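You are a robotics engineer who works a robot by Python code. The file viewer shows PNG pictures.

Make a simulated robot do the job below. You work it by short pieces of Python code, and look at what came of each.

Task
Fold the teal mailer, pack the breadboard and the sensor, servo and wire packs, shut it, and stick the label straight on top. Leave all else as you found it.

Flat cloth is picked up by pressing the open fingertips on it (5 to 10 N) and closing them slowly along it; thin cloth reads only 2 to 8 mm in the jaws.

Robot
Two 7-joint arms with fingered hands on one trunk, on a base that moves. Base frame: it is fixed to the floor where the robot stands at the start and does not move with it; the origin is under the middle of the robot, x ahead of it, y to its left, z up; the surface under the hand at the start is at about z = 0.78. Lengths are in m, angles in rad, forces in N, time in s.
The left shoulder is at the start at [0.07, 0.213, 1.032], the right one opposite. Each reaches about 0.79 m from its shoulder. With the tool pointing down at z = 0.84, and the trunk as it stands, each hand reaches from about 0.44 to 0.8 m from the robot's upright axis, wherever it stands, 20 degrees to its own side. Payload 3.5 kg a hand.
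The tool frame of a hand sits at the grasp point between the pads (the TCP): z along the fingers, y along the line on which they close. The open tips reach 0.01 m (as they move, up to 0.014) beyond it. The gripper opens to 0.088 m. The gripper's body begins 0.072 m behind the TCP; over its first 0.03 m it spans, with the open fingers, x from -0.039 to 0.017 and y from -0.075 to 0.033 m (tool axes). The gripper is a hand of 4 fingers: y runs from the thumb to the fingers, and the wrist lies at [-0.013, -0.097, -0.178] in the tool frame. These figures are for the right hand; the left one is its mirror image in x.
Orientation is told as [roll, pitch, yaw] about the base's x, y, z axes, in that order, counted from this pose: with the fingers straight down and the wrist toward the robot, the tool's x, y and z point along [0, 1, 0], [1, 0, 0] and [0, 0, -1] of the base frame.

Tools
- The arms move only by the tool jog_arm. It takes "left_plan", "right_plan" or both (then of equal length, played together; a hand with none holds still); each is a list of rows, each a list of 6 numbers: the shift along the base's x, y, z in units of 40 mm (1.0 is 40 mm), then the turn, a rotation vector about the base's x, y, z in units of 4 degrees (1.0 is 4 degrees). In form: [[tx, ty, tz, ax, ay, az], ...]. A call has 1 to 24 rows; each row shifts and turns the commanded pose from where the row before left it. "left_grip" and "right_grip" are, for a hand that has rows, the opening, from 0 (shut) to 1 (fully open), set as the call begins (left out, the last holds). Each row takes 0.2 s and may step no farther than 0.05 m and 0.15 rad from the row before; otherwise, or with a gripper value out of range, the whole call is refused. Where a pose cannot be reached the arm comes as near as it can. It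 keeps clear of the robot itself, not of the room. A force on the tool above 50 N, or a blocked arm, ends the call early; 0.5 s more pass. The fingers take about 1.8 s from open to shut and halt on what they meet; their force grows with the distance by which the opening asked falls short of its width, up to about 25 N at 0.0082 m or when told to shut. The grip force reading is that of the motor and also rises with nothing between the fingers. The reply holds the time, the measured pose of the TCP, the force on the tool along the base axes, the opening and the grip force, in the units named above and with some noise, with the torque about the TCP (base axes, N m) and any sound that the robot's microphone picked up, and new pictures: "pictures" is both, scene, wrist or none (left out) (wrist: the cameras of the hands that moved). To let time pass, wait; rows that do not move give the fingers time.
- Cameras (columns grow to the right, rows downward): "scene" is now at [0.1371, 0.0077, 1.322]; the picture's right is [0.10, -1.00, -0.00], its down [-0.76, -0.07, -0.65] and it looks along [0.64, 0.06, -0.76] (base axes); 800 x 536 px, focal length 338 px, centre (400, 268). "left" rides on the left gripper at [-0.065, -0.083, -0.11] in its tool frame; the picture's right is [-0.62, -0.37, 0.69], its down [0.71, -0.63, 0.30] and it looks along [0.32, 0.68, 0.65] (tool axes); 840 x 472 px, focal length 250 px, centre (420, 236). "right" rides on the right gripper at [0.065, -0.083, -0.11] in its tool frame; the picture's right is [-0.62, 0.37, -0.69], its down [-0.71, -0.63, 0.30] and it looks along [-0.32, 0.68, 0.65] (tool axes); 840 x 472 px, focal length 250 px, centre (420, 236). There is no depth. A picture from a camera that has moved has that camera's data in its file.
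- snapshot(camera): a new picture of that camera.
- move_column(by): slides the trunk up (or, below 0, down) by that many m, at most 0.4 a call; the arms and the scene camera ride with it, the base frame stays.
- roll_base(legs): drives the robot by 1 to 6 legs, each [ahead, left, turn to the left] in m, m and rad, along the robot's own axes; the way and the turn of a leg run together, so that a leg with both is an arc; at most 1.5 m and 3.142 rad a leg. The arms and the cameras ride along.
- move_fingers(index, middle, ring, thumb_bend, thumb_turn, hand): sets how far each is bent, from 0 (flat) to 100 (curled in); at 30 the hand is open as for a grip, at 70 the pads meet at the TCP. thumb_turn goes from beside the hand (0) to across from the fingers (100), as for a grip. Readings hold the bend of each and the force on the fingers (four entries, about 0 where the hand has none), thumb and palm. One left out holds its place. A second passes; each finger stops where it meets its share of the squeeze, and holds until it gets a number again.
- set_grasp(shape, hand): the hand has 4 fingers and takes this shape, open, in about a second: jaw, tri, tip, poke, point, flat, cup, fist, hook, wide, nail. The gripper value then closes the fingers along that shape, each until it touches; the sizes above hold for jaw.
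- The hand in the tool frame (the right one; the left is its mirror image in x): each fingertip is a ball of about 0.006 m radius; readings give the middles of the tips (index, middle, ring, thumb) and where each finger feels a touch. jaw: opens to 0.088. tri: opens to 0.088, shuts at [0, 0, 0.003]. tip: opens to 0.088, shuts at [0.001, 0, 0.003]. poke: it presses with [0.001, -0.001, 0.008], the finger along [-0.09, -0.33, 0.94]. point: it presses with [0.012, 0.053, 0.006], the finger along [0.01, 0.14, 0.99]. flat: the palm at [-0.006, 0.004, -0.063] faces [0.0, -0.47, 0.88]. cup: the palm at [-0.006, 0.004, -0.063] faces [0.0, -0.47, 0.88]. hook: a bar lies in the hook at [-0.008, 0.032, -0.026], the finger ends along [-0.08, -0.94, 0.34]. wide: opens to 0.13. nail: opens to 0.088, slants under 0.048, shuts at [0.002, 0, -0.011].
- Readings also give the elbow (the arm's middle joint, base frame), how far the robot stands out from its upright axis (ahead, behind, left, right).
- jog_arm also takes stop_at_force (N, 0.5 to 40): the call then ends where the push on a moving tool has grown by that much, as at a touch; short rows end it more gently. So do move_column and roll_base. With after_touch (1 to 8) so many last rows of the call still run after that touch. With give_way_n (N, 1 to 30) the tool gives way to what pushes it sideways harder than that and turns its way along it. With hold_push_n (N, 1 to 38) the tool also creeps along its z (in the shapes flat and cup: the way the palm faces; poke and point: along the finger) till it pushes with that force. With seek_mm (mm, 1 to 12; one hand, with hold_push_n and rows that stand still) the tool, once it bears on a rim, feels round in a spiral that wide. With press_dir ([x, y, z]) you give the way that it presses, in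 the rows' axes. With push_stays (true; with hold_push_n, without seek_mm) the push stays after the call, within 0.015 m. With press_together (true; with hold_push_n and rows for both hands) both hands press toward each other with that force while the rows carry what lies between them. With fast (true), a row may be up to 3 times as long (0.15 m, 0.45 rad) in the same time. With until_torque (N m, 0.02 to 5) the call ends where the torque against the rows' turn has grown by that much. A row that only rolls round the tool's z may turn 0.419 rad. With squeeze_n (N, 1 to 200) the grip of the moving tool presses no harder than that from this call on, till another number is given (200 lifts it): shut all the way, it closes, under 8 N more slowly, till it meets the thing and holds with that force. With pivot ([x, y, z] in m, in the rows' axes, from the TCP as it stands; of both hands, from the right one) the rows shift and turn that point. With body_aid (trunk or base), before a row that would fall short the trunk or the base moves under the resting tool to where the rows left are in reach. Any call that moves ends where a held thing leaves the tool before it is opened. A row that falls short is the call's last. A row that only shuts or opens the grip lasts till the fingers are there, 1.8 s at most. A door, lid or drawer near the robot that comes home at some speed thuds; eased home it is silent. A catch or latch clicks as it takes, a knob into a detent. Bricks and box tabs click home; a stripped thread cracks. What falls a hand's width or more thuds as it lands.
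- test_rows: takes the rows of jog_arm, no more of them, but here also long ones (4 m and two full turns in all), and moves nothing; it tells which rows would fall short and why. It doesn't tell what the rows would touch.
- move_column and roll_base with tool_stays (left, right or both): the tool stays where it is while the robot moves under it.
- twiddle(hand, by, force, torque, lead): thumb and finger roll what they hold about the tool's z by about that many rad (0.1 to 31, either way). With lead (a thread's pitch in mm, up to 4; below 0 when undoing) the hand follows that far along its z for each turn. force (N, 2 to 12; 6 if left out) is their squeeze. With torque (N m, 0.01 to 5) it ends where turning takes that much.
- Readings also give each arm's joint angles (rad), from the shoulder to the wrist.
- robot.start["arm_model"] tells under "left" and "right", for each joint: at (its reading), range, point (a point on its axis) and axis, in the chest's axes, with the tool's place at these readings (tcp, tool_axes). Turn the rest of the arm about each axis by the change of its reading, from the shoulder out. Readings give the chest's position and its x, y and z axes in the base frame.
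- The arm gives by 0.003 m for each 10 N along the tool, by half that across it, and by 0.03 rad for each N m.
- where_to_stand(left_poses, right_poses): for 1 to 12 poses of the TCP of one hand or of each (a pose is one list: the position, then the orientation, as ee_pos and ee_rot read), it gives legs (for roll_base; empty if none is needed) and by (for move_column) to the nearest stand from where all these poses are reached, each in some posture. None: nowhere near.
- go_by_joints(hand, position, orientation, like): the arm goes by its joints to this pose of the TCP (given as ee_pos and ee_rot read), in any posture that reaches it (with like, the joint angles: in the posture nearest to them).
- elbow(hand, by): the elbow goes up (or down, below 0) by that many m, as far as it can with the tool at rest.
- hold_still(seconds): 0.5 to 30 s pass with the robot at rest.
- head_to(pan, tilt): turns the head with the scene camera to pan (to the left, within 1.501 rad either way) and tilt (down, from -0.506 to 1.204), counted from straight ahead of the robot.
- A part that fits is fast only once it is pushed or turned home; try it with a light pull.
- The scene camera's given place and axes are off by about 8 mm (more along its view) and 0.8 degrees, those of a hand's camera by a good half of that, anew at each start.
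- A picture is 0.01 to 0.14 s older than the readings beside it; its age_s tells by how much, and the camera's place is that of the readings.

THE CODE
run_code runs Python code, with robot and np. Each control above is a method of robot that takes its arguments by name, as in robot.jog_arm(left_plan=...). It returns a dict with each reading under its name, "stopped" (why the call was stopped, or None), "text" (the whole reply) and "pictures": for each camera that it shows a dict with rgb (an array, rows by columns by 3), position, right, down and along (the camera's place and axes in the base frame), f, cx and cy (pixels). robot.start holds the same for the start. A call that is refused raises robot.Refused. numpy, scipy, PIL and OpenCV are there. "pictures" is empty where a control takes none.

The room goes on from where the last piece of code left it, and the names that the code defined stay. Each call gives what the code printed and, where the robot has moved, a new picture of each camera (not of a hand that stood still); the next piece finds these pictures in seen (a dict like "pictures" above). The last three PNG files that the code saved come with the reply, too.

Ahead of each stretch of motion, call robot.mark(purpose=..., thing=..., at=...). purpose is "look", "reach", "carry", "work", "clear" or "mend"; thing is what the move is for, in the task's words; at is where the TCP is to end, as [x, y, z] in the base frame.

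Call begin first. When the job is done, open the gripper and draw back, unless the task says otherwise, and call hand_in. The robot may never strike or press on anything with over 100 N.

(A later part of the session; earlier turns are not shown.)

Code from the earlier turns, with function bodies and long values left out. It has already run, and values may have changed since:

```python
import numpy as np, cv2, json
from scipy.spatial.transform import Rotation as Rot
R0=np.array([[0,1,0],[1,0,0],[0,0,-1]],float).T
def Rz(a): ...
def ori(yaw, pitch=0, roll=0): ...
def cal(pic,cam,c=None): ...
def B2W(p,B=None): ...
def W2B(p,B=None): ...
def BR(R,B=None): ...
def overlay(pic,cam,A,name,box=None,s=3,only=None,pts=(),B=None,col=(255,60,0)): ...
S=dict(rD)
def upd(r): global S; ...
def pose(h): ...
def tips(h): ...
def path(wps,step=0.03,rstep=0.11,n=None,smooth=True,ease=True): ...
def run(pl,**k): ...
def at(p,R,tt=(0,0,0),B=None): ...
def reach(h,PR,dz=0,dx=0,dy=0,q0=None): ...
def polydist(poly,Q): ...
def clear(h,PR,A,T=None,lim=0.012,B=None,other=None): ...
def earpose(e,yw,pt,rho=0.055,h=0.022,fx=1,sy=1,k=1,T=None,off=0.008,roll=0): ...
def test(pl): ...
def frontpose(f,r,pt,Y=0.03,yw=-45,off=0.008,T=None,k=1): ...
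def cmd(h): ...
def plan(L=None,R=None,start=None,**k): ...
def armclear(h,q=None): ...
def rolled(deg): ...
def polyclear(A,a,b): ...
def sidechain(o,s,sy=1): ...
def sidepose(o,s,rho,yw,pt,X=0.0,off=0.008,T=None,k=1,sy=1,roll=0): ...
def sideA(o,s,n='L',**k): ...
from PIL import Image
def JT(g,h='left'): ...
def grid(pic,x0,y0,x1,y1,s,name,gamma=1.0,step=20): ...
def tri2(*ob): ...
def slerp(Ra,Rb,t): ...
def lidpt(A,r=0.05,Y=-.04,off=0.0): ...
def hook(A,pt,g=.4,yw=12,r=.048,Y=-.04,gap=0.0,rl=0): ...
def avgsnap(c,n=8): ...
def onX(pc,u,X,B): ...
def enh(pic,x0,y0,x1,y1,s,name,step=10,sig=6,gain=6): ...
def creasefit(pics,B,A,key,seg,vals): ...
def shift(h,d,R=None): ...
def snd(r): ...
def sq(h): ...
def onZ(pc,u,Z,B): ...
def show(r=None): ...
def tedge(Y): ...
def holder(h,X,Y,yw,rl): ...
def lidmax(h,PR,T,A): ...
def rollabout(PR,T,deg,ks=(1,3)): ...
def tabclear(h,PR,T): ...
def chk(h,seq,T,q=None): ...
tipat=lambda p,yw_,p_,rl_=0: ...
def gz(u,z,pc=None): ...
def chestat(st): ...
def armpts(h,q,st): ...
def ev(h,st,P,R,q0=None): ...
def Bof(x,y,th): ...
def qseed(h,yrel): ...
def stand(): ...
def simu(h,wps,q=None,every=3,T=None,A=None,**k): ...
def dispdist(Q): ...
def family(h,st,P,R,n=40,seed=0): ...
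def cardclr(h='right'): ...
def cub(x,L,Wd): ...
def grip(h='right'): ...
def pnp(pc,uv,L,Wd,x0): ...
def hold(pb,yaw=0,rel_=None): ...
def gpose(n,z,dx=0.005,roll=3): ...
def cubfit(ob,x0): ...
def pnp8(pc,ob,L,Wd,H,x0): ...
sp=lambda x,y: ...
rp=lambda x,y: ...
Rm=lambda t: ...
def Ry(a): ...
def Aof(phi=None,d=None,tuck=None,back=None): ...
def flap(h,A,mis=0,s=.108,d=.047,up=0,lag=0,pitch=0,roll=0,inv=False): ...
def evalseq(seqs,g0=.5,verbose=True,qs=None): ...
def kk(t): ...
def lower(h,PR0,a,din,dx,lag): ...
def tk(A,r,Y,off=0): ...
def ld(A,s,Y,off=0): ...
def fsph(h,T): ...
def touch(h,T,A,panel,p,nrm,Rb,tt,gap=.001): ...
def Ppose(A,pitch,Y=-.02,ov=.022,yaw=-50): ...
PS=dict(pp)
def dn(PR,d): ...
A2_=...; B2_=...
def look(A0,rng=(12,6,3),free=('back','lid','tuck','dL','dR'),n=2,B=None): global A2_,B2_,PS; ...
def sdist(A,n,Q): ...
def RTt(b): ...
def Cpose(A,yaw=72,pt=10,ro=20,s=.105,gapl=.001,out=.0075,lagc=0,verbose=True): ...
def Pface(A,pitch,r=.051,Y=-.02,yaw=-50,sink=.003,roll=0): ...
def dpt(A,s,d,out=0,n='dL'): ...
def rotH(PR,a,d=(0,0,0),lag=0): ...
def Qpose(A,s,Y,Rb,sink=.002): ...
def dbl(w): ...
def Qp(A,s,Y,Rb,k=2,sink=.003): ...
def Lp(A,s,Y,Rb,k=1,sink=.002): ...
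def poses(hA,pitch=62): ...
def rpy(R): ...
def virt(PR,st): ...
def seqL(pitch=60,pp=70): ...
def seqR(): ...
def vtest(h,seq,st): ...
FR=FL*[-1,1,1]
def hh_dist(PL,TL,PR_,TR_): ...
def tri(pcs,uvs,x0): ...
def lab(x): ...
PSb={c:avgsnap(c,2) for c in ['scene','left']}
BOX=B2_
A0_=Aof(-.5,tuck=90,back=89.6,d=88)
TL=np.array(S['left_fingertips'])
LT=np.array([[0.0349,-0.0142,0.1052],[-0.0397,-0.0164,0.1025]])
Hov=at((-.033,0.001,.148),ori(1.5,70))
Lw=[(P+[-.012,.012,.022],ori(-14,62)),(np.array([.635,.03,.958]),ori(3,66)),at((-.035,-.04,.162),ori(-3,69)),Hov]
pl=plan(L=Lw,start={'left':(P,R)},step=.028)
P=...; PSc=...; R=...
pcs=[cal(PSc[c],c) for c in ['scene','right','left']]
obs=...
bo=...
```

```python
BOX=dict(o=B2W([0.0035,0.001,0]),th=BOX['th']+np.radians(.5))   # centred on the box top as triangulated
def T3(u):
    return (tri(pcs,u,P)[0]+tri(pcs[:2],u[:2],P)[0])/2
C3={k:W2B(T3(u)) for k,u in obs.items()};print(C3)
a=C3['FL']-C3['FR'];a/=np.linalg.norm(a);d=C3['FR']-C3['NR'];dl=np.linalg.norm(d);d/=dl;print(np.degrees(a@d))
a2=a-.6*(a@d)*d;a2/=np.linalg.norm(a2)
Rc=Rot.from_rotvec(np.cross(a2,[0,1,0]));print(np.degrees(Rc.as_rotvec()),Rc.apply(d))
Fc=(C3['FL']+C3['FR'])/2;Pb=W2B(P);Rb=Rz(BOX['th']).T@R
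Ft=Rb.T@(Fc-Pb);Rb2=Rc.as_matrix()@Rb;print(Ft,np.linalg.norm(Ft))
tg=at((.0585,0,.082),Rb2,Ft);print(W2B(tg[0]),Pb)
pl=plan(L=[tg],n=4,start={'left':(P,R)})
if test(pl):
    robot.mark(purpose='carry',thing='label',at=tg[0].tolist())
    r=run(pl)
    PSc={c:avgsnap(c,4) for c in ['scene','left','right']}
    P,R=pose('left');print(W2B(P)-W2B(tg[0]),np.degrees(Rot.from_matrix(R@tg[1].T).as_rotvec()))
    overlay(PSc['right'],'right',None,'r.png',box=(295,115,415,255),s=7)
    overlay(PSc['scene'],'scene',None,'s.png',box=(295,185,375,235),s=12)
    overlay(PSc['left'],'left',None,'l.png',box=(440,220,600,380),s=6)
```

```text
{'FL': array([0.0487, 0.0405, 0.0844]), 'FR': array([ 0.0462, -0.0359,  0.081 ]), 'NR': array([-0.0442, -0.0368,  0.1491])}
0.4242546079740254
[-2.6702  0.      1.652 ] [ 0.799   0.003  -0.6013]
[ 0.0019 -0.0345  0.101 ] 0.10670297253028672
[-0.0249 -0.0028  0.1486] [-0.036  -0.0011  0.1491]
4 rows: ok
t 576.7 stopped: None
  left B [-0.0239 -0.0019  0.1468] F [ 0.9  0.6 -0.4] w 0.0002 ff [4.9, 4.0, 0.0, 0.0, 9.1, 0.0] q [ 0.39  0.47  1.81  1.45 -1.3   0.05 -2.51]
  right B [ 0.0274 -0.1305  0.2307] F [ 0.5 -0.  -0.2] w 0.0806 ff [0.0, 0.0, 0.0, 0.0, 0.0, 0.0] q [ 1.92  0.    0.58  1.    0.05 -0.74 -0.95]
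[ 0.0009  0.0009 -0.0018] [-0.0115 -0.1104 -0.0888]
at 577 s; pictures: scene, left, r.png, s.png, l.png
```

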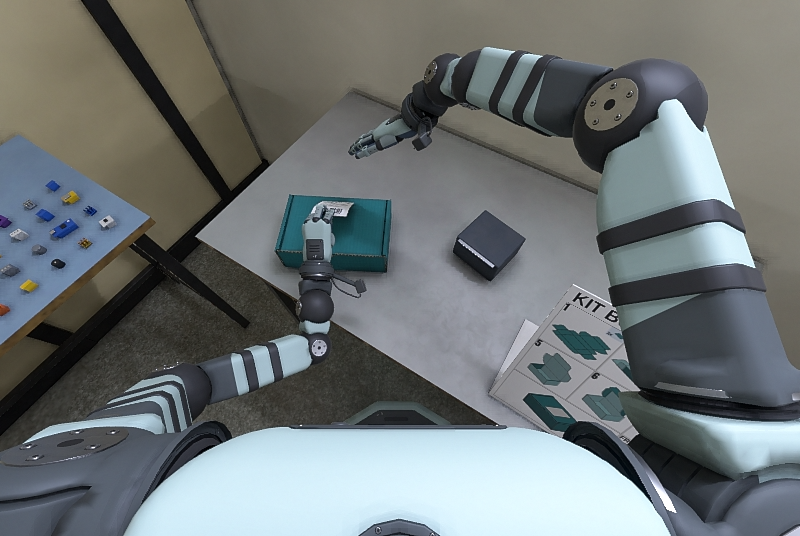

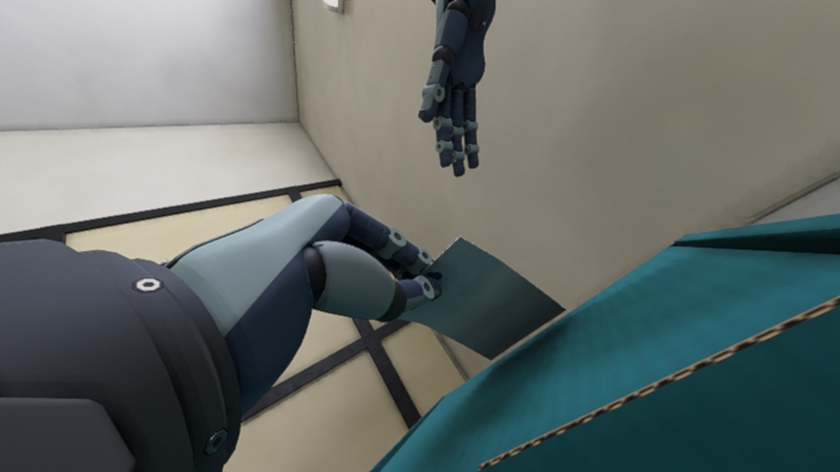

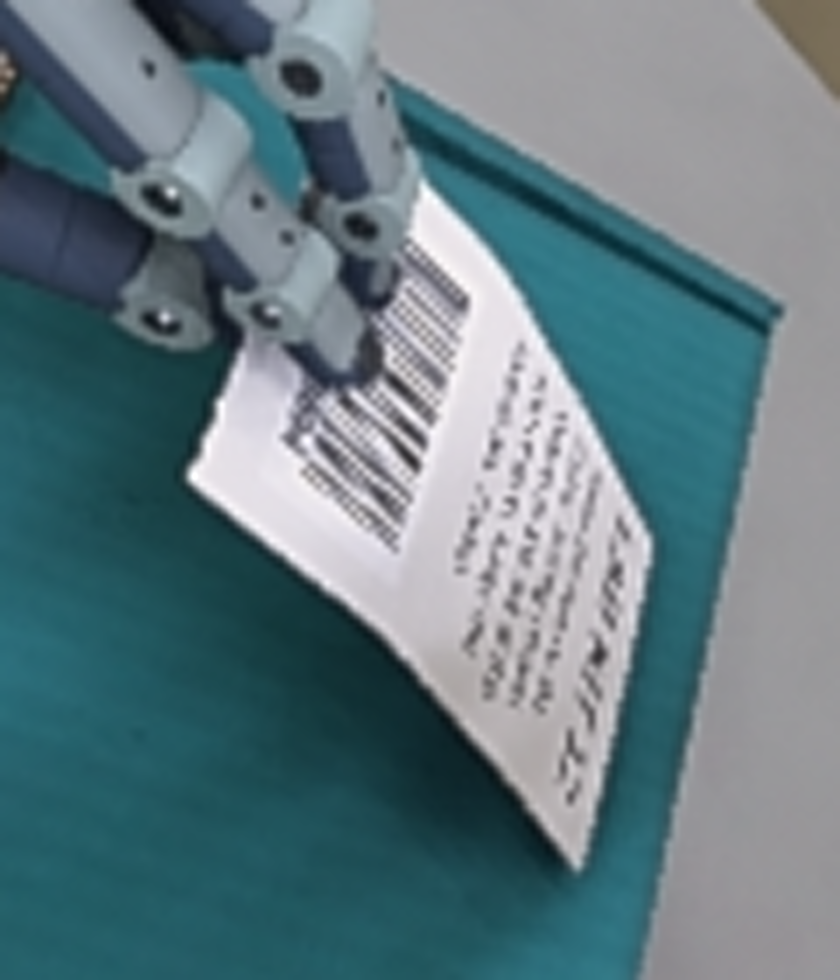

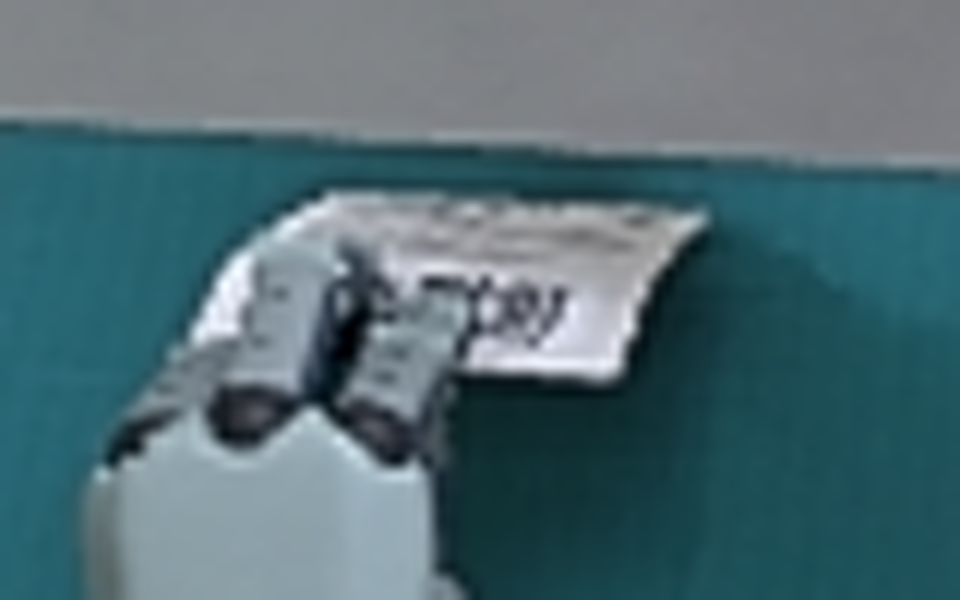

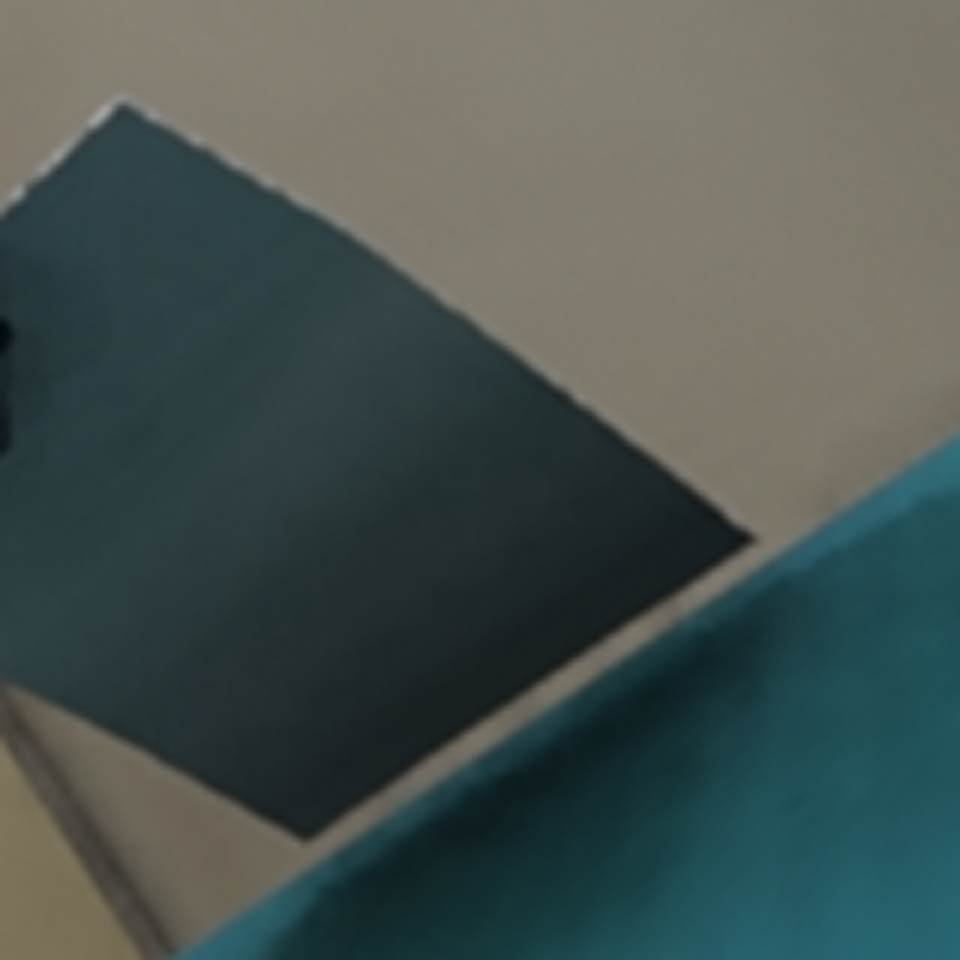

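```python
pcs=[cal(PSc[c],c) for c in ['scene','right','left']]
obs={'FL':([295+328/12,185+190/12],[295+655/7,115+541/7],[440+308/6,220+843/6]),'FR':([295+714/12,185+208/12],[295+580/7,115+876/7],[440+760/6,220+539/6]),'NR':([295+625/12,185+384/12],[295+185/7,115+478/7],[440+122/6,220+97/6])}
C3={k:W2B(T3(u)) for k,u in obs.items()};print(C3)
Pb=W2B(P);Rb=Rz(BOX['th']).T@R
Fc=(C3['FL']+C3['FR'])/2;ch=np.linalg.norm((Fc-Pb)[[0,2]]);print(Fc,ch)
Fg=np.array([.0585,0,.0755]);dy=Pb[1]-Fc[1]
def arcP(h,c=.1068,dp=0): return at((Fg[0]-np.sqrt(c*c-h*h),dy,Fg[2]+h),Ry(-dp)@Rb)
print(Rot.from_matrix((Ry(-3)@Rb)@R0.T).as_euler('ZXY',degrees=True),Rot.from_matrix(Rb@R0.T).as_euler('ZXY',degrees=True))
TL=np.array(S['left_fingertips']);TLo=TL+[[0,.004,0],[0,.004,0],[0,0,0],[0,-.004,0]]
for h,dp in [(.066,0),(.05,0),(.036,2),(.030,3),(.027,3)]:
    x=arcP(h,dp=dp);print(h,W2B(x[0]).round(4),reach('left',x)[0],clear('left',x,A0_,T=TL),'|',clear('left',x,A0_,T=TLo))
xl=arcP(.031,dp=2)
for yaw in [55,65,75]:
  for pitch in [-12,-4]:
    for roll in [0,8]:
        x=at((.045,0.002,.0755+.004),ori(yaw,pitch,roll),FR[1]);print(yaw,pitch,roll,reach('right',x)[0],W2B(x[0]+FR@x[1].T).round(3).tolist(),hh_dist(xl,TL,x,FR),clear('right',x,A0_,T=FR))
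```

```text
{'FL': array([0.0598, 0.0392, 0.0822]), 'FR': array([ 0.0604, -0.0378,  0.0811]), 'NR': array([-0.0319, -0.0393,  0.1495])}
[0.0601 0.0007 0.0817] 0.10635088173840587
[  2.4788  -2.8253 -73.3642] [  2.6232  -2.6917 -70.3637]
0.066 [-0.0255 -0.0026  0.1415] 0.38  | 
0.05 [-0.0359 -0.0026  0.1255] 0.38  | 
0.036 [-0.042  -0.0026  0.1115] 0.36  | thb/front:10 tip3/front:11 thb/tuck:12 thb/lid:12
0.03 [-0.044  -0.0026  0.1055] 0.36 thb/front:6 tip3/front:7 thb/tuck:7 thb/lid:7 tip3/tuck:8 tip3/lid:8 | thb/front:3 tip3/front:4 thb/tuck:6 thb/lid:6 tip3/tuck:7 tip3/lid:7
0.027 [-0.0448 -0.0026  0.1025] 0.36 thb/front:3 tip3/front:4 thb/tuck:5 thb/lid:5 tip3/tuck:6 tip3/lid:6 | thb/front:1 tip3/front:2 thb/tuck:3 thb/lid:3 tip3/tuck:4 tip3/lid:4
55 -12 0 0.24 [[0.026, 0.008, 0.085], [0.045, 0.002, 0.08], [0.057, -0.014, 0.084], [-0.01, -0.002, 0.111]] tip0-tip3 0.016 tip1/lid:-4 tip2/lid:1 tip0/lid:2
55 -12 8 0.21 [[0.026, 0.007, 0.088], [0.045, 0.002, 0.08], [0.057, -0.014, 0.082], [-0.006, -0.005, 0.116]] tip0-tip3 0.022 tip1/lid:-4 tip2/lid:-2 tip0/lid:4
55 -4 0 0.38 [[0.025, 0.007, 0.084], [0.045, 0.002, 0.08], [0.056, -0.014, 0.084], [-0.012, -0.005, 0.105]] tip0-tip3 0.013 tip1/lid:-4 tip2/lid:0 tip0/lid:1
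55 -4 8 0.37 [[0.026, 0.007, 0.087], [0.045, 0.002, 0.08], [0.057, -0.014, 0.081], [-0.009, -0.007, 0.111]] tip0-tip3 0.018 tip1/lid:-4 tip2/lid:-3 tip0/lid:4
65 -12 0 0.19 [[0.025, 0.004, 0.085], [0.045, 0.002, 0.08], [0.059, -0.011, 0.084], [-0.008, -0.011, 0.111]] tip0-tip3 0.019 tip1/lid:-4 tip2/lid:1 tip0/lid:2
65 -12 8 0.13 [[0.026, 0.004, 0.088], [0.045, 0.002, 0.08], [0.06, -0.012, 0.082], [-0.004, -0.013, 0.116]] tip0-tip3 0.024 tip1/lid:-4 tip2/lid:-2 tip0/lid:4
65 -4 0 0.35 [[0.024, 0.004, 0.084], [0.045, 0.002, 0.08], [0.059, -0.012, 0.084], [-0.01, -0.015, 0.105]] tip0-tip3 0.018 tip1/lid:-4 tip2/lid:0 tip0/lid:1
65 -4 8 0.29 [[0.025, 0.003, 0.087], [0.045, 0.002, 0.08], [0.059, -0.012, 0.081], [-0.006, -0.017, 0.111]] tip0-tip3 0.022 tip1/lid:-4 tip2/lid:-3 tip0/lid:4
75 -12 0 0.11 [[0.025, 0.001, 0.085], [0.045, 0.002, 0.08], [0.061, -0.009, 0.084], [-0.005, -0.02, 0.111]] tip0-tip3 0.024 tip1/lid:-4 tip2/lid:1 tip0/lid:2
75 -12 8 X12 [[0.026, 0.001, 0.088], [0.045, 0.002, 0.08], [0.062, -0.009, 0.082], [-0.001, -0.022, 0.116]] tip0-tip3 0.029 tip1/lid:-4 tip2/lid:-2 tip0/lid:4
75 -4 0 0.25 [[0.025, 0.0, 0.084], [0.045, 0.002, 0.08], [0.061, -0.009, 0.084], [-0.006, -0.024, 0.105]] tip0-tip3 0.025 tip1/lid:-4 tip2/lid:0 tip0/lid:1
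75 -4 8 X2 [[0.025, -0.0, 0.087], [0.045, 0.002, 0.08], [0.062, -0.009, 0.081], [-0.002, -0.025, 0.111]] tip0-tip3 0.029 tip1/lid:-4 tip2/lid:-3 tip0/lid:4
at 577 s; pictures: none, as the robot has not moved
```

```python
Rb=Rz(np.radians(-.3))@Rb;dy=dy+.0005
Lw=[arcP(.066),arcP(.052),arcP(.041,dp=1),arcP(.033,dp=2)]
Rpress=ori(64,-3,3)
Rh=at((.046,.004,.099),Rpress,FR[1]);Rw=[at((.06,-.015,.15),ori(65,-4,5),FR[1]),Rh]
pl=plan(L=Lw,R=Rw,n=12,start={'left':(P,R)})
for a_,b_ in list(zip(path([(P,R)]+Lw,n=12),path([cmd('right')]+Rw,n=12)))[::2]: print(W2B(a_[0]).round(3),W2B(b_[0]+FR@b_[1].T)[[1,3]].round(3).tolist(),hh_dist(a_,TL,b_,FR))
if test(pl):
    robot.mark(purpose='carry',thing='label',at=Lw[-1][0].tolist())
    r=run(pl);print(W2B(pose('left')[0])-W2B(Lw[-1][0]),r.get('heard'))
    PSc={c:avgsnap(c,3) for c in ['scene','left','right']}
    tgt=B2W([[.058,.0385,.0755],[.058,-.0385,.0755],[-.058,-.0385,.0755],[-.058,.0385,.0755]])
    overlay(PSc['right'],'right',None,'r.png',box=(240,80,520,340),s=4,pts=tgt)
    overlay(PSc['scene'],'scene',None,'s.png',box=(265,170,405,285),s=7,pts=tgt)
    overlay(PSc['left'],'left',None,'l.png',box=(380,140,640,400),s=4,pts=tgt)
```

```text
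[-0.024 -0.002  0.147] [[0.073, -0.053, 0.237], [0.023, -0.071, 0.27]] f0-tip0 0.107
[-0.026 -0.002  0.141] [[0.072, -0.044, 0.218], [0.021, -0.063, 0.251]] f0-tip0 0.097
[-0.03  -0.002  0.135] [[0.068, -0.033, 0.193], [0.017, -0.051, 0.224]] f0-tip3 0.080
[-0.034 -0.002  0.128] [[0.064, -0.022, 0.168], [0.012, -0.04, 0.198]] f0-tip3 0.063
[-0.038 -0.002  0.121] [[0.058, -0.012, 0.143], [0.005, -0.03, 0.172]] tip0-tip3 0.050
[-0.041 -0.002  0.114] [[0.052, -0.003, 0.117], [-0.002, -0.02, 0.146]] tip0-tip3 0.034
[-0.043 -0.002  0.109] [[0.046, 0.004, 0.099], [-0.008, -0.013, 0.126]] tip0-tip3 0.022
12 rows: ok
t 580.0 stopped: None
  left B [-0.0447 -0.002   0.1098] F [-0.2 -0.4 -0.2] w 0.0002 ff [4.9, 3.7, 0.0, 0.0, 9.0, 0.0] q [ 0.26  0.38  1.93  1.28 -1.28 -0.15 -2.44]
  right B [-0.0001 -0.0733  0.0878] F [-0.1 -0.3 -0.1] w 0.0806 ff [0.1, 0.0, 0.1, 0.0, 0.0, 0.0] q [ 1.62 -0.15  0.53  0.93  0.02 -0.38 -0.97]
[-0.0017  0.0001  0.0013] None
at 580 s; pictures: scene, right, left, r.png, s.png, l.png
```

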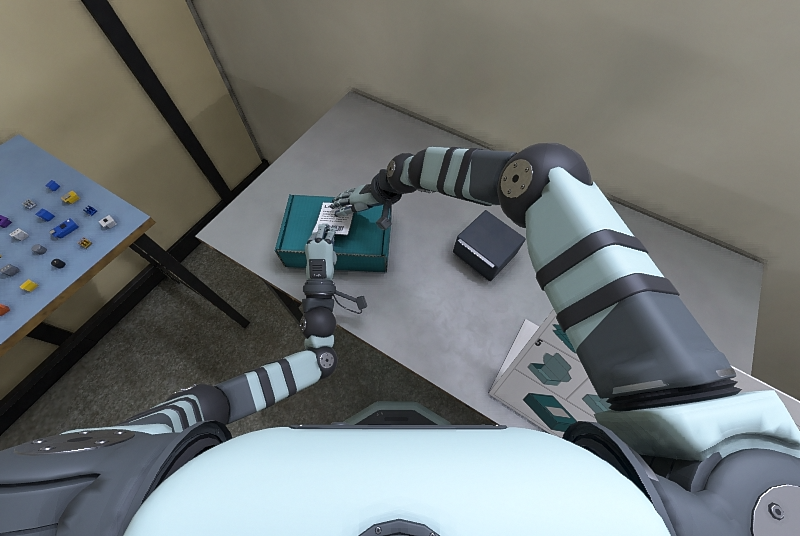

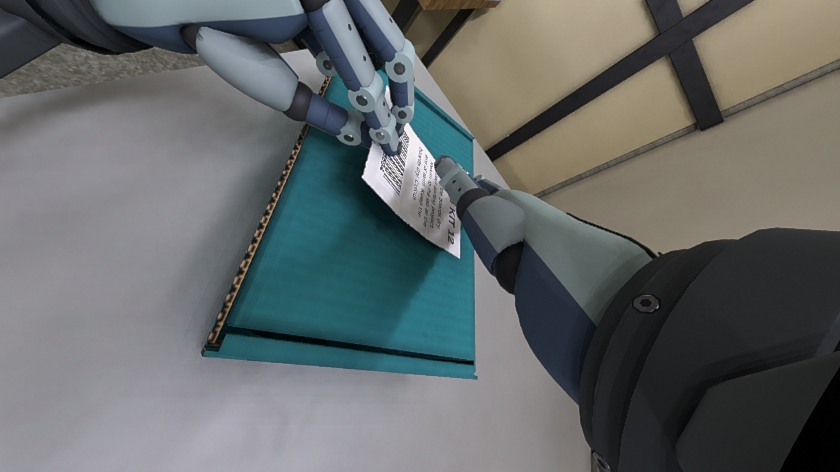

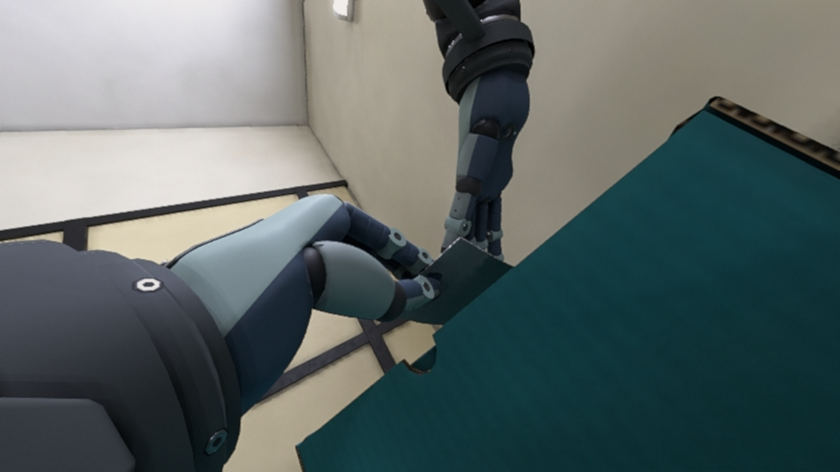

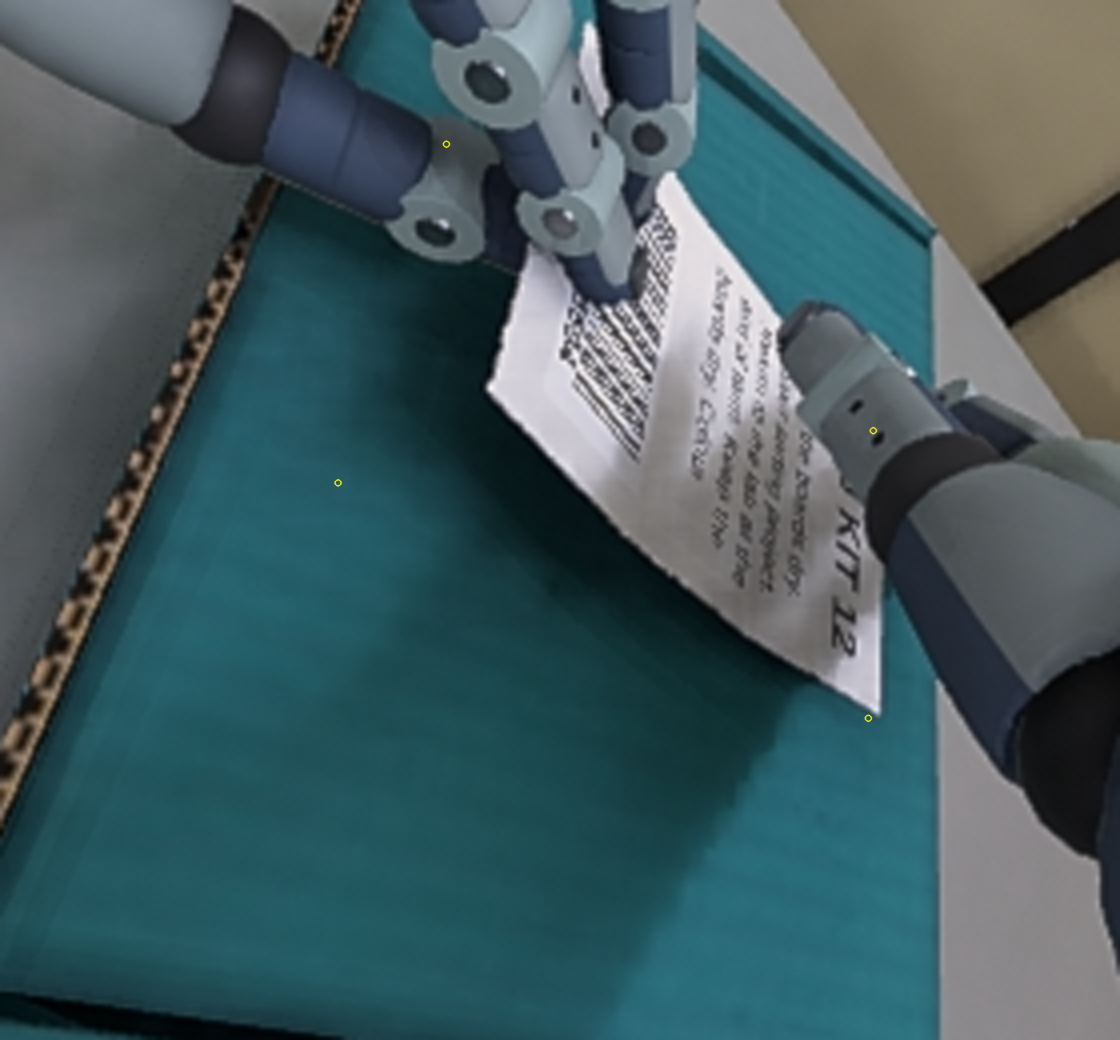

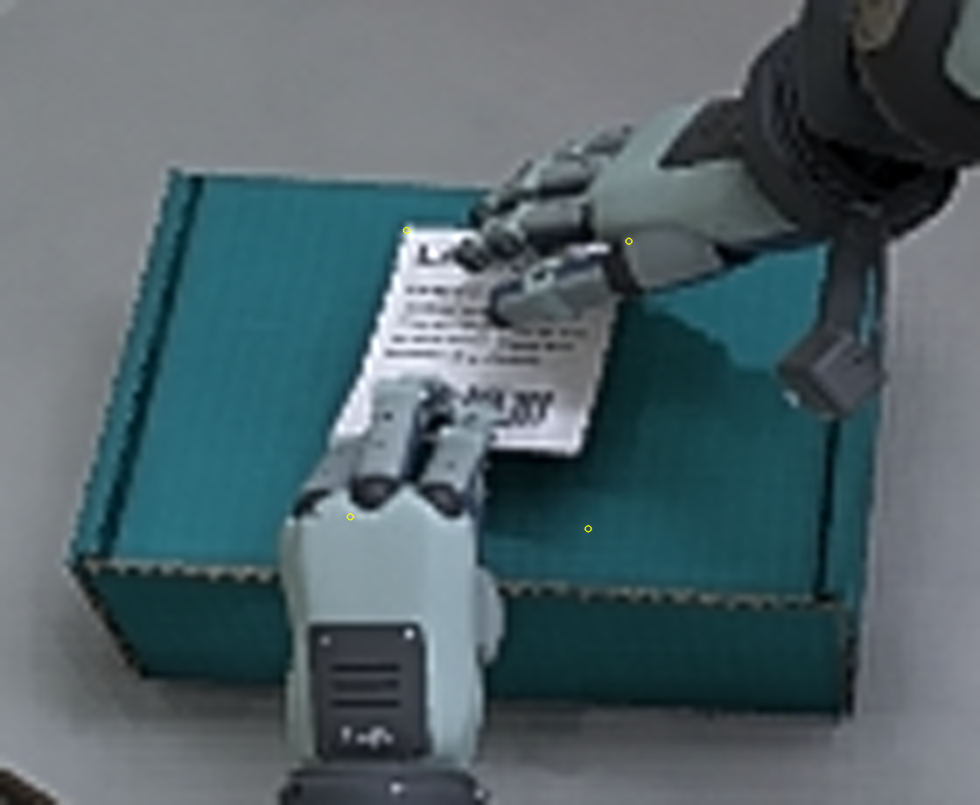

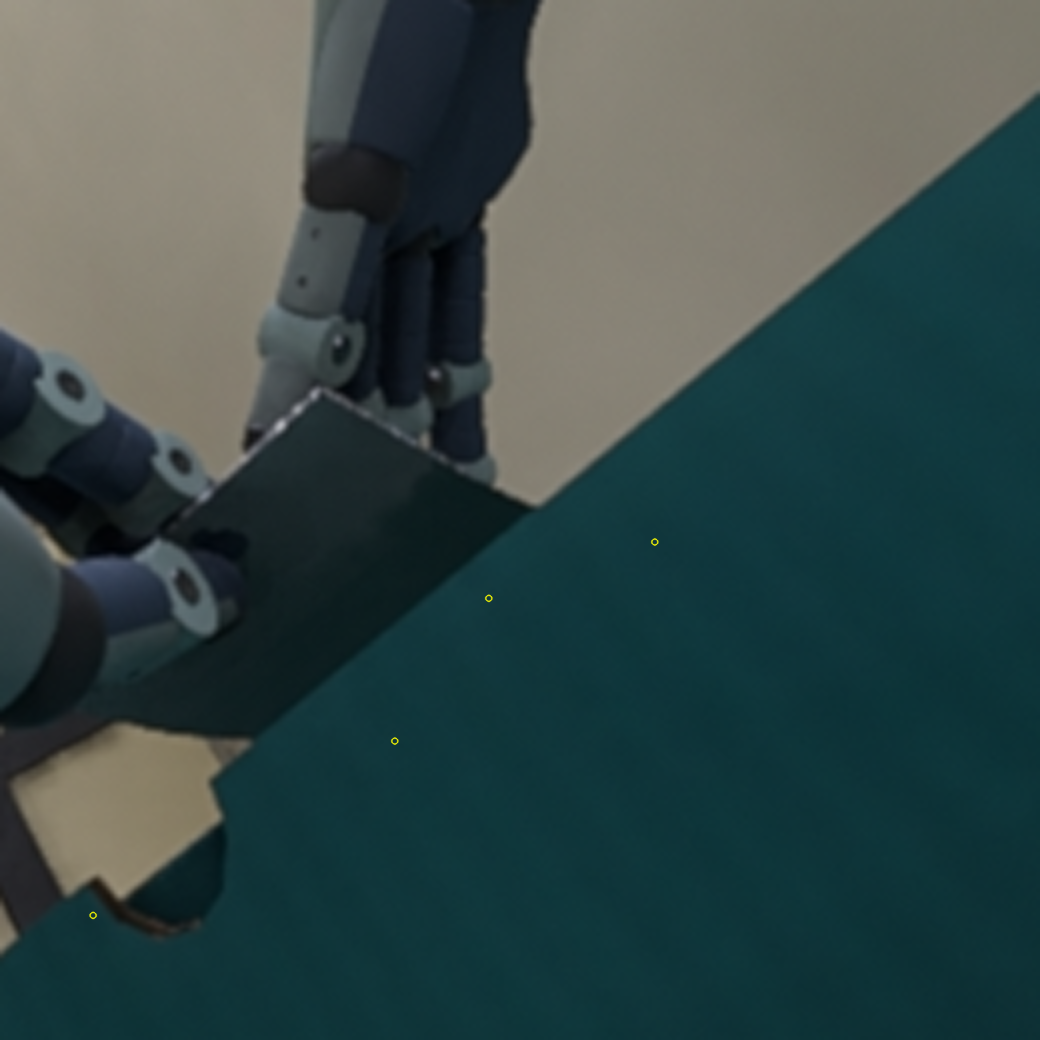

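```python
tg=dn(pose('right'),(0,0,-.026))
robot.mark(purpose='work',thing='label',at=dn(pose('right'),(0,0,-.021))[0].tolist())
r=run(plan(R=[tg],n=7,start={'right':pose('right')}),stop_at_force=4.5);print(W2B(tips('right')).round(4),r.get('heard'))
PSd={c:avgsnap(c,2) for c in ['scene','right']}
overlay(PSd['right'],'right',None,'r.png',box=(240,60,520,320),s=4,pts=tgt)
```

```text
t 582.0 stopped: stopped in row 7 (right hand): the force on the tool changed by as much as was asked; the commanded pose now lies on the row's line, as far along as the tool got
  left B [-0.0446 -0.0021  0.1099] F [ 0.8 -0.  -1.3] w 0.0002 ff [5.8, 2.5, 0.0, 0.1, 8.6, 0.0] q [ 0.26  0.38  1.93  1.28 -1.28 -0.15 -2.44]
  right B [ 0.0011 -0.0718  0.0685] F [-0.  -0.3  3.6] w 0.0806 ff [0.0, 3.3, 0.1, 0.0, 0.1, 0.0] q [ 1.55 -0.17  0.52  0.85 -0.   -0.38 -0.98]
[[ 0.0288  0.0055  0.0864]
 [ 0.0503  0.0071  0.0821]
 [ 0.0614 -0.009   0.0837]
 [-0.0066 -0.0134  0.1082]] None
at 582 s; pictures: scene, right, r.png
```

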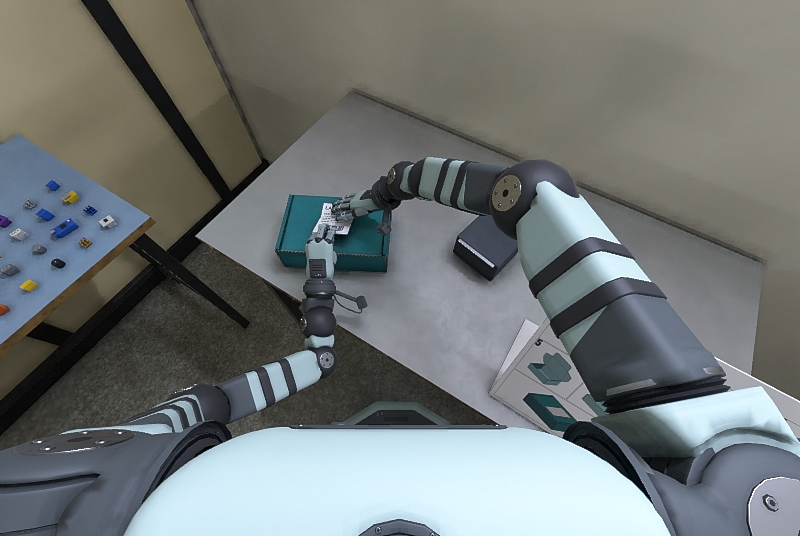

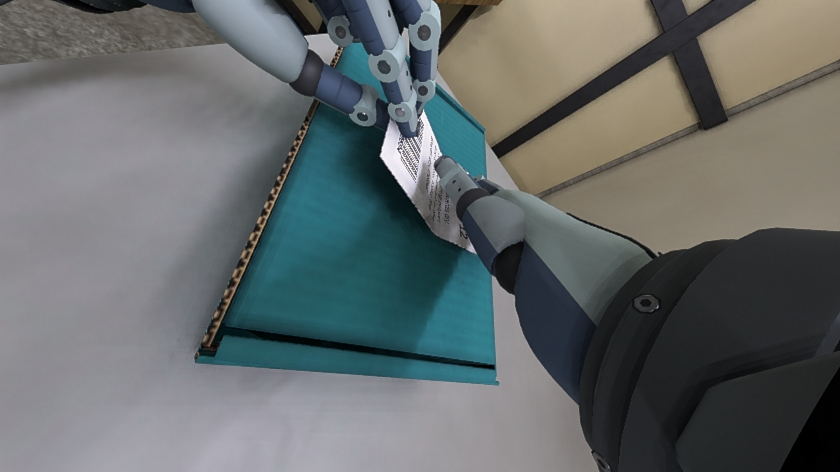

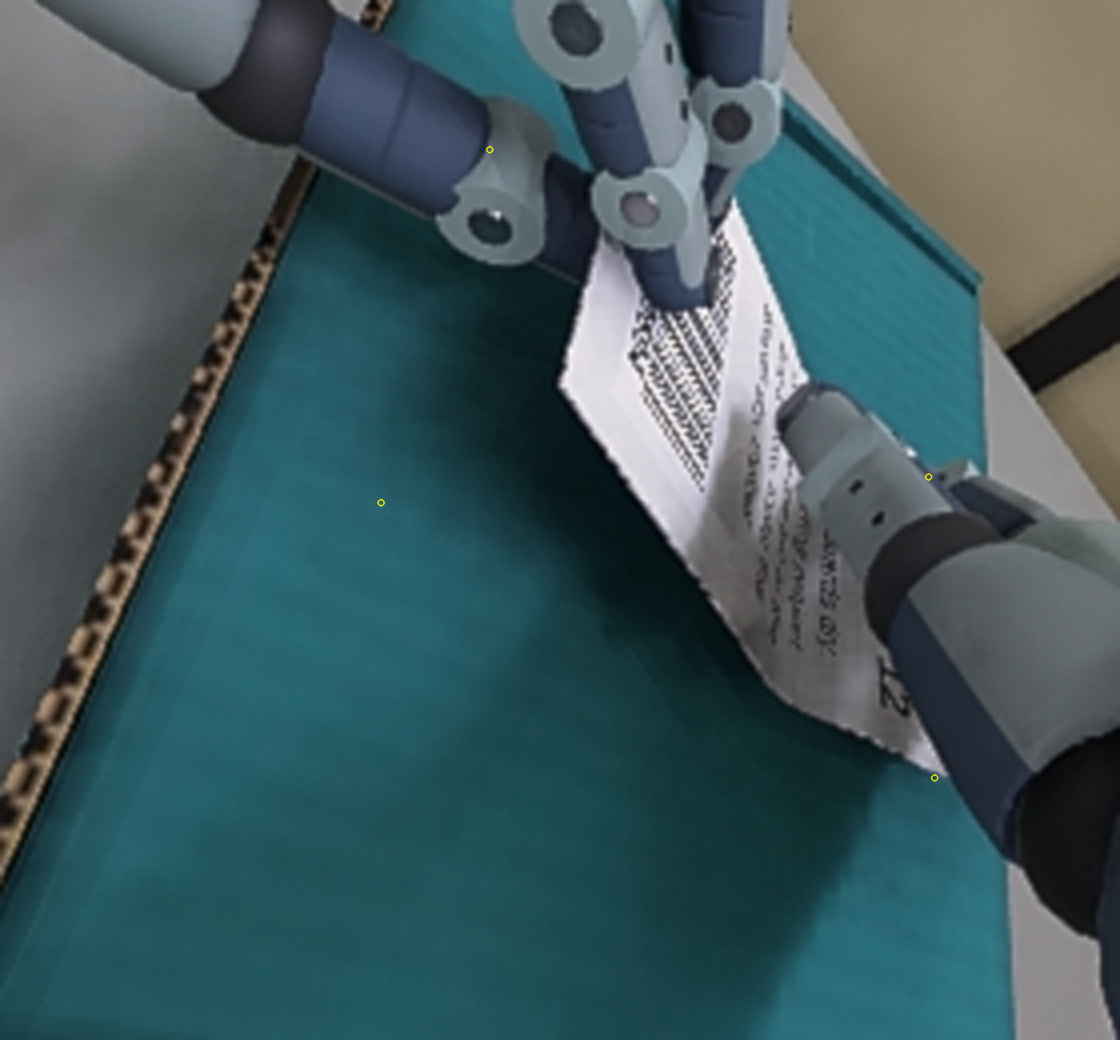

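```python
cl=pose('left')
Lw=[dn(cl,(-.004,0,.002)),dn(cl,(-.035,0,.006)),(dn(cl,(-.085,.02,.04))[0],BR(ori(2,62)))]
for x in Lw: print(reach('left',x)[0],clear('left',x,A0_,T=TLo))
pl=plan(L=Lw,n=9,start={'left':cl});pl['left_plan']=[[0]*6]*2+pl['left_plan']
if test(pl):
    robot.mark(purpose='clear',thing='label',at=Lw[-1][0].tolist())
    r=run(pl,left_grip=.15);print(r.get('heard'))
    PSd={c:avgsnap(c,2) for c in ['scene','right','left']}
    overlay(PSd['right'],'right',None,'r.png',box=(240,60,520,320),s=4,pts=tgt)
    overlay(PSd['scene'],'scene',None,'s.png',box=(265,170,405,285),s=7,pts=tgt)
```

```text
0.36 thb/front:12
0.34 
0.15 
11 rows: ok
t 585.6 stopped: None
  left B [-0.13    0.0192  0.1505] F [0.4 0.4 0.3] w 0.0131 ff [0.0, 0.1, 0.0, 0.0, 0.4, 0.1] q [ 0.04  0.69  1.95  1.96 -1.24  0.03 -2.82]
  right B [-0.0015 -0.0708  0.0693] F [-1.7  0.4  5. ] w 0.0806 ff [0.1, 4.7, 0.0, 0.0, 0.0, 0.0] q [ 1.56 -0.16  0.52  0.87 -0.01 -0.37 -0.98]
None
at 586 s; pictures: scene, left, r.png, s.png
```

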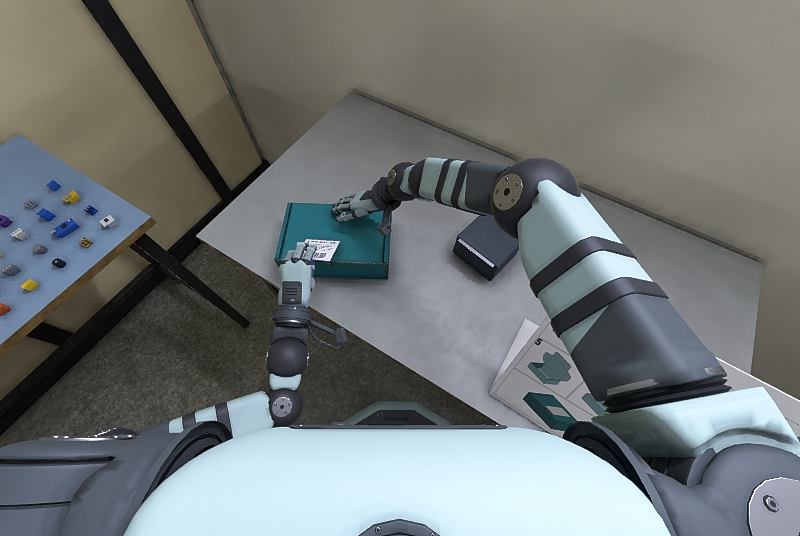

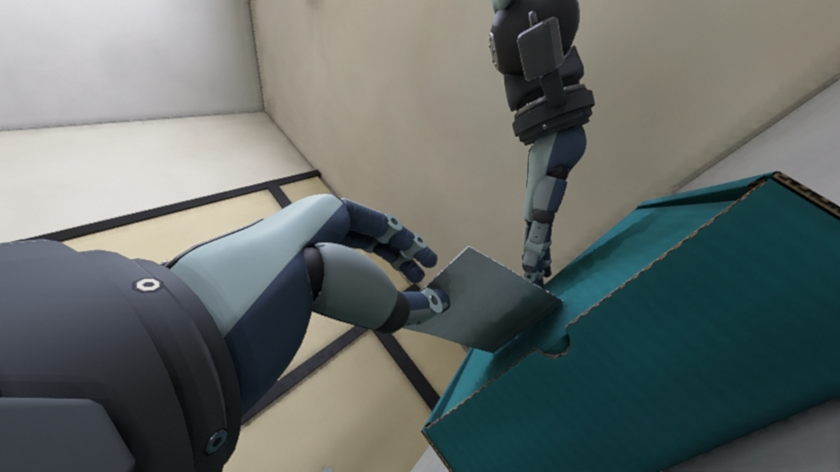

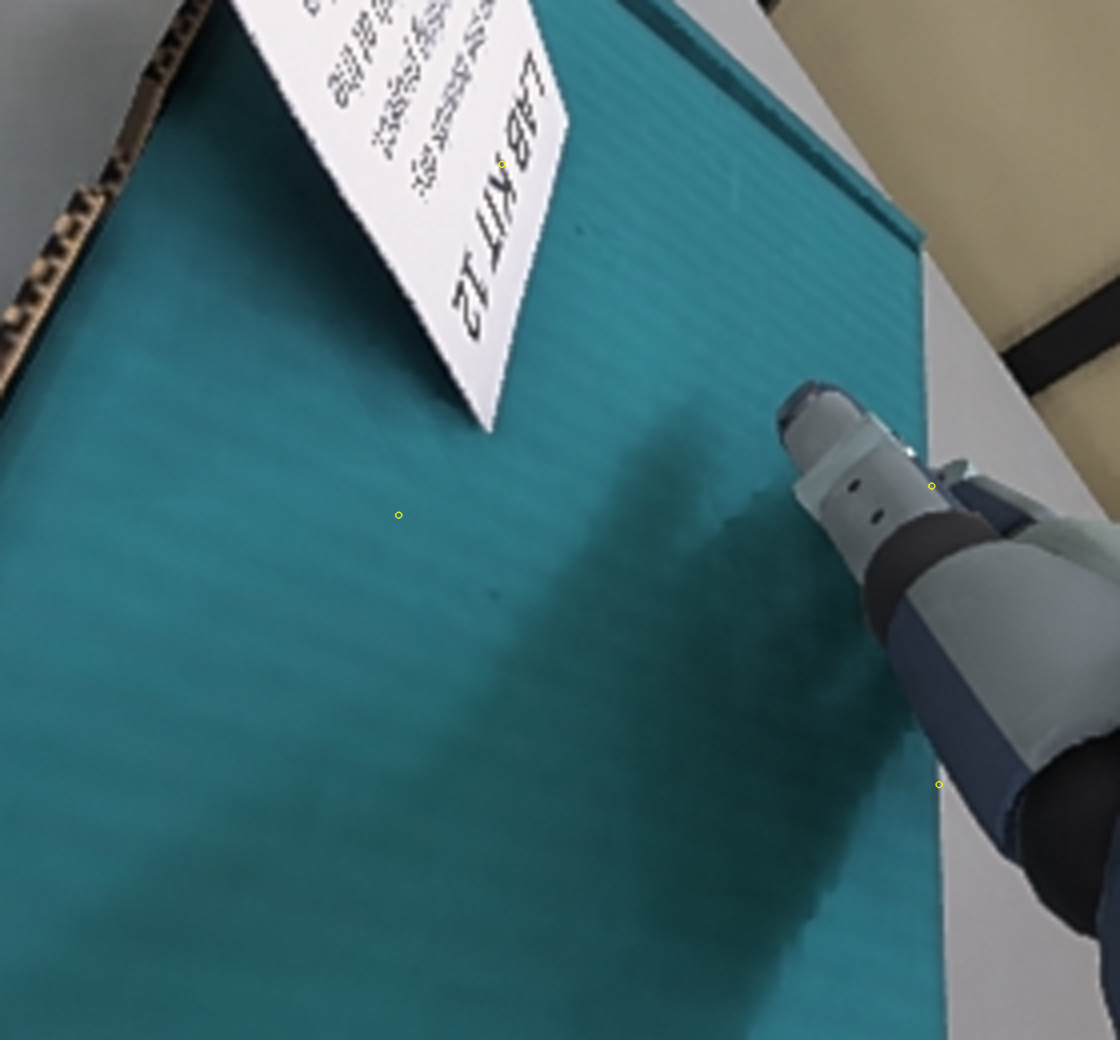

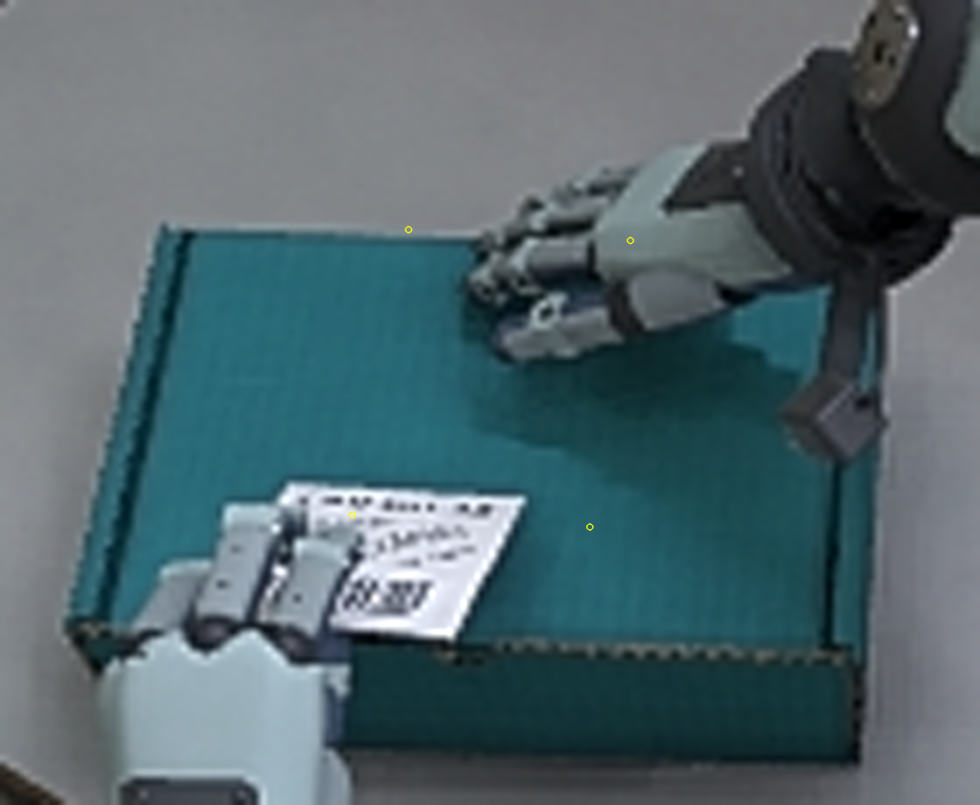

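```python
print(S['text'])
PSd={c:avgsnap(c,5) for c in ['scene','right','left']}
im=PSd['left']['rgb'][225:365,385:585].astype(float);im=np.clip((im/255)**.7*300,0,255).astype(np.uint8)
Image.fromarray(cv2.resize(im,None,fx=6,fy=6,interpolation=cv2.INTER_CUBIC)).save('l.png')
Image.fromarray(cv2.resize(PSd['right']['rgb'],None,fx=1.5,fy=1.5,interpolation=cv2.INTER_CUBIC)).save('r.png')
overlay(PSd['right'],'right',None,'r2.png',box=(200,0,400,190),s=5)
```

```text
time_s: 585.6
left_ee_pos: [0.4947, 0.1736, 0.9333]
left_ee_rot: [0.001, -1.078, 0.474]
left_contact_force: [0.2, 0.5, 0.3]
left_moment: [0.01, 0.01, 0.04]
left_width: 0.0131
left_finger_force: 0.0
left_shape: tri
left_bend: [63.0, 64.0, 95.0, 64.0, 100.0]
left_finger forces: [0.0, 0.1, 0.0, 0.0, 0.4, 0.1]
left_fingertips: [[-0.008, 0.0128, 0.0026], [0.0073, 0.0127, 0.0035], [0.021, -0.0059, -0.0461], [-0.0007, -0.0131, 0.0037]]
left_touch: [-, -, -, [0.0006, -0.0083, 0.0042]]
left_joint angles: [0.045, 0.686, 1.946, 1.957, -1.244, 0.031, -2.82]
left_elbow: [0.0815, 0.19, 0.9989]
right_ee_pos: [0.6492, 0.1465, 0.8521]
right_ee_rot: [0.051, 0.04, 1.563]
right_contact_force: [-1.7, -0.4, 5.0]
right_moment: [0.41, -0.1, 0.2]
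right_width: 0.0806
right_finger_force: 0.0
right_shape: flat
right_bend: [0.0, 0.0, 0.0, 32.0, 0.0]
right_finger forces: [0.1, 4.7, 0.0, 0.0, 0.0, 0.0]
right_fingertips: [[0.0091, 0.0808, -0.021], [-0.0088, 0.0889, -0.0154], [-0.0266, 0.0818, -0.0203], [0.0341, 0.0477, -0.04]]
right_touch: [-, [-0.0086, 0.0896, -0.0123], -, -]
right_joint angles: [1.559, -0.164, 0.517, 0.869, -0.009, -0.367, -0.984]
right_elbow: [0.5658, -0.1551, 1.2165]
left joints allow a turn about the tool's z of: [0.524, -1.396]
trunk travel left (down, up): [-0.806, 0.034]
robot x, y, heading: [0.1818, -0.1912, 0.49]
stands out: [0.646, 0.265, 0.45, 0.273]
chest position: [0.1794, -0.1867, 1.2442]
chest axes: [[0.8837, 0.468, -0.0015], [-0.468, 0.8837, -0.001], [0.0008, 0.0016, 1.0]]
head pan, tilt: [0.002, 1.079]
stops so far: 1, the hardest at 52 N
at 586 s; pictures: l.png, r.png, r2.png
```

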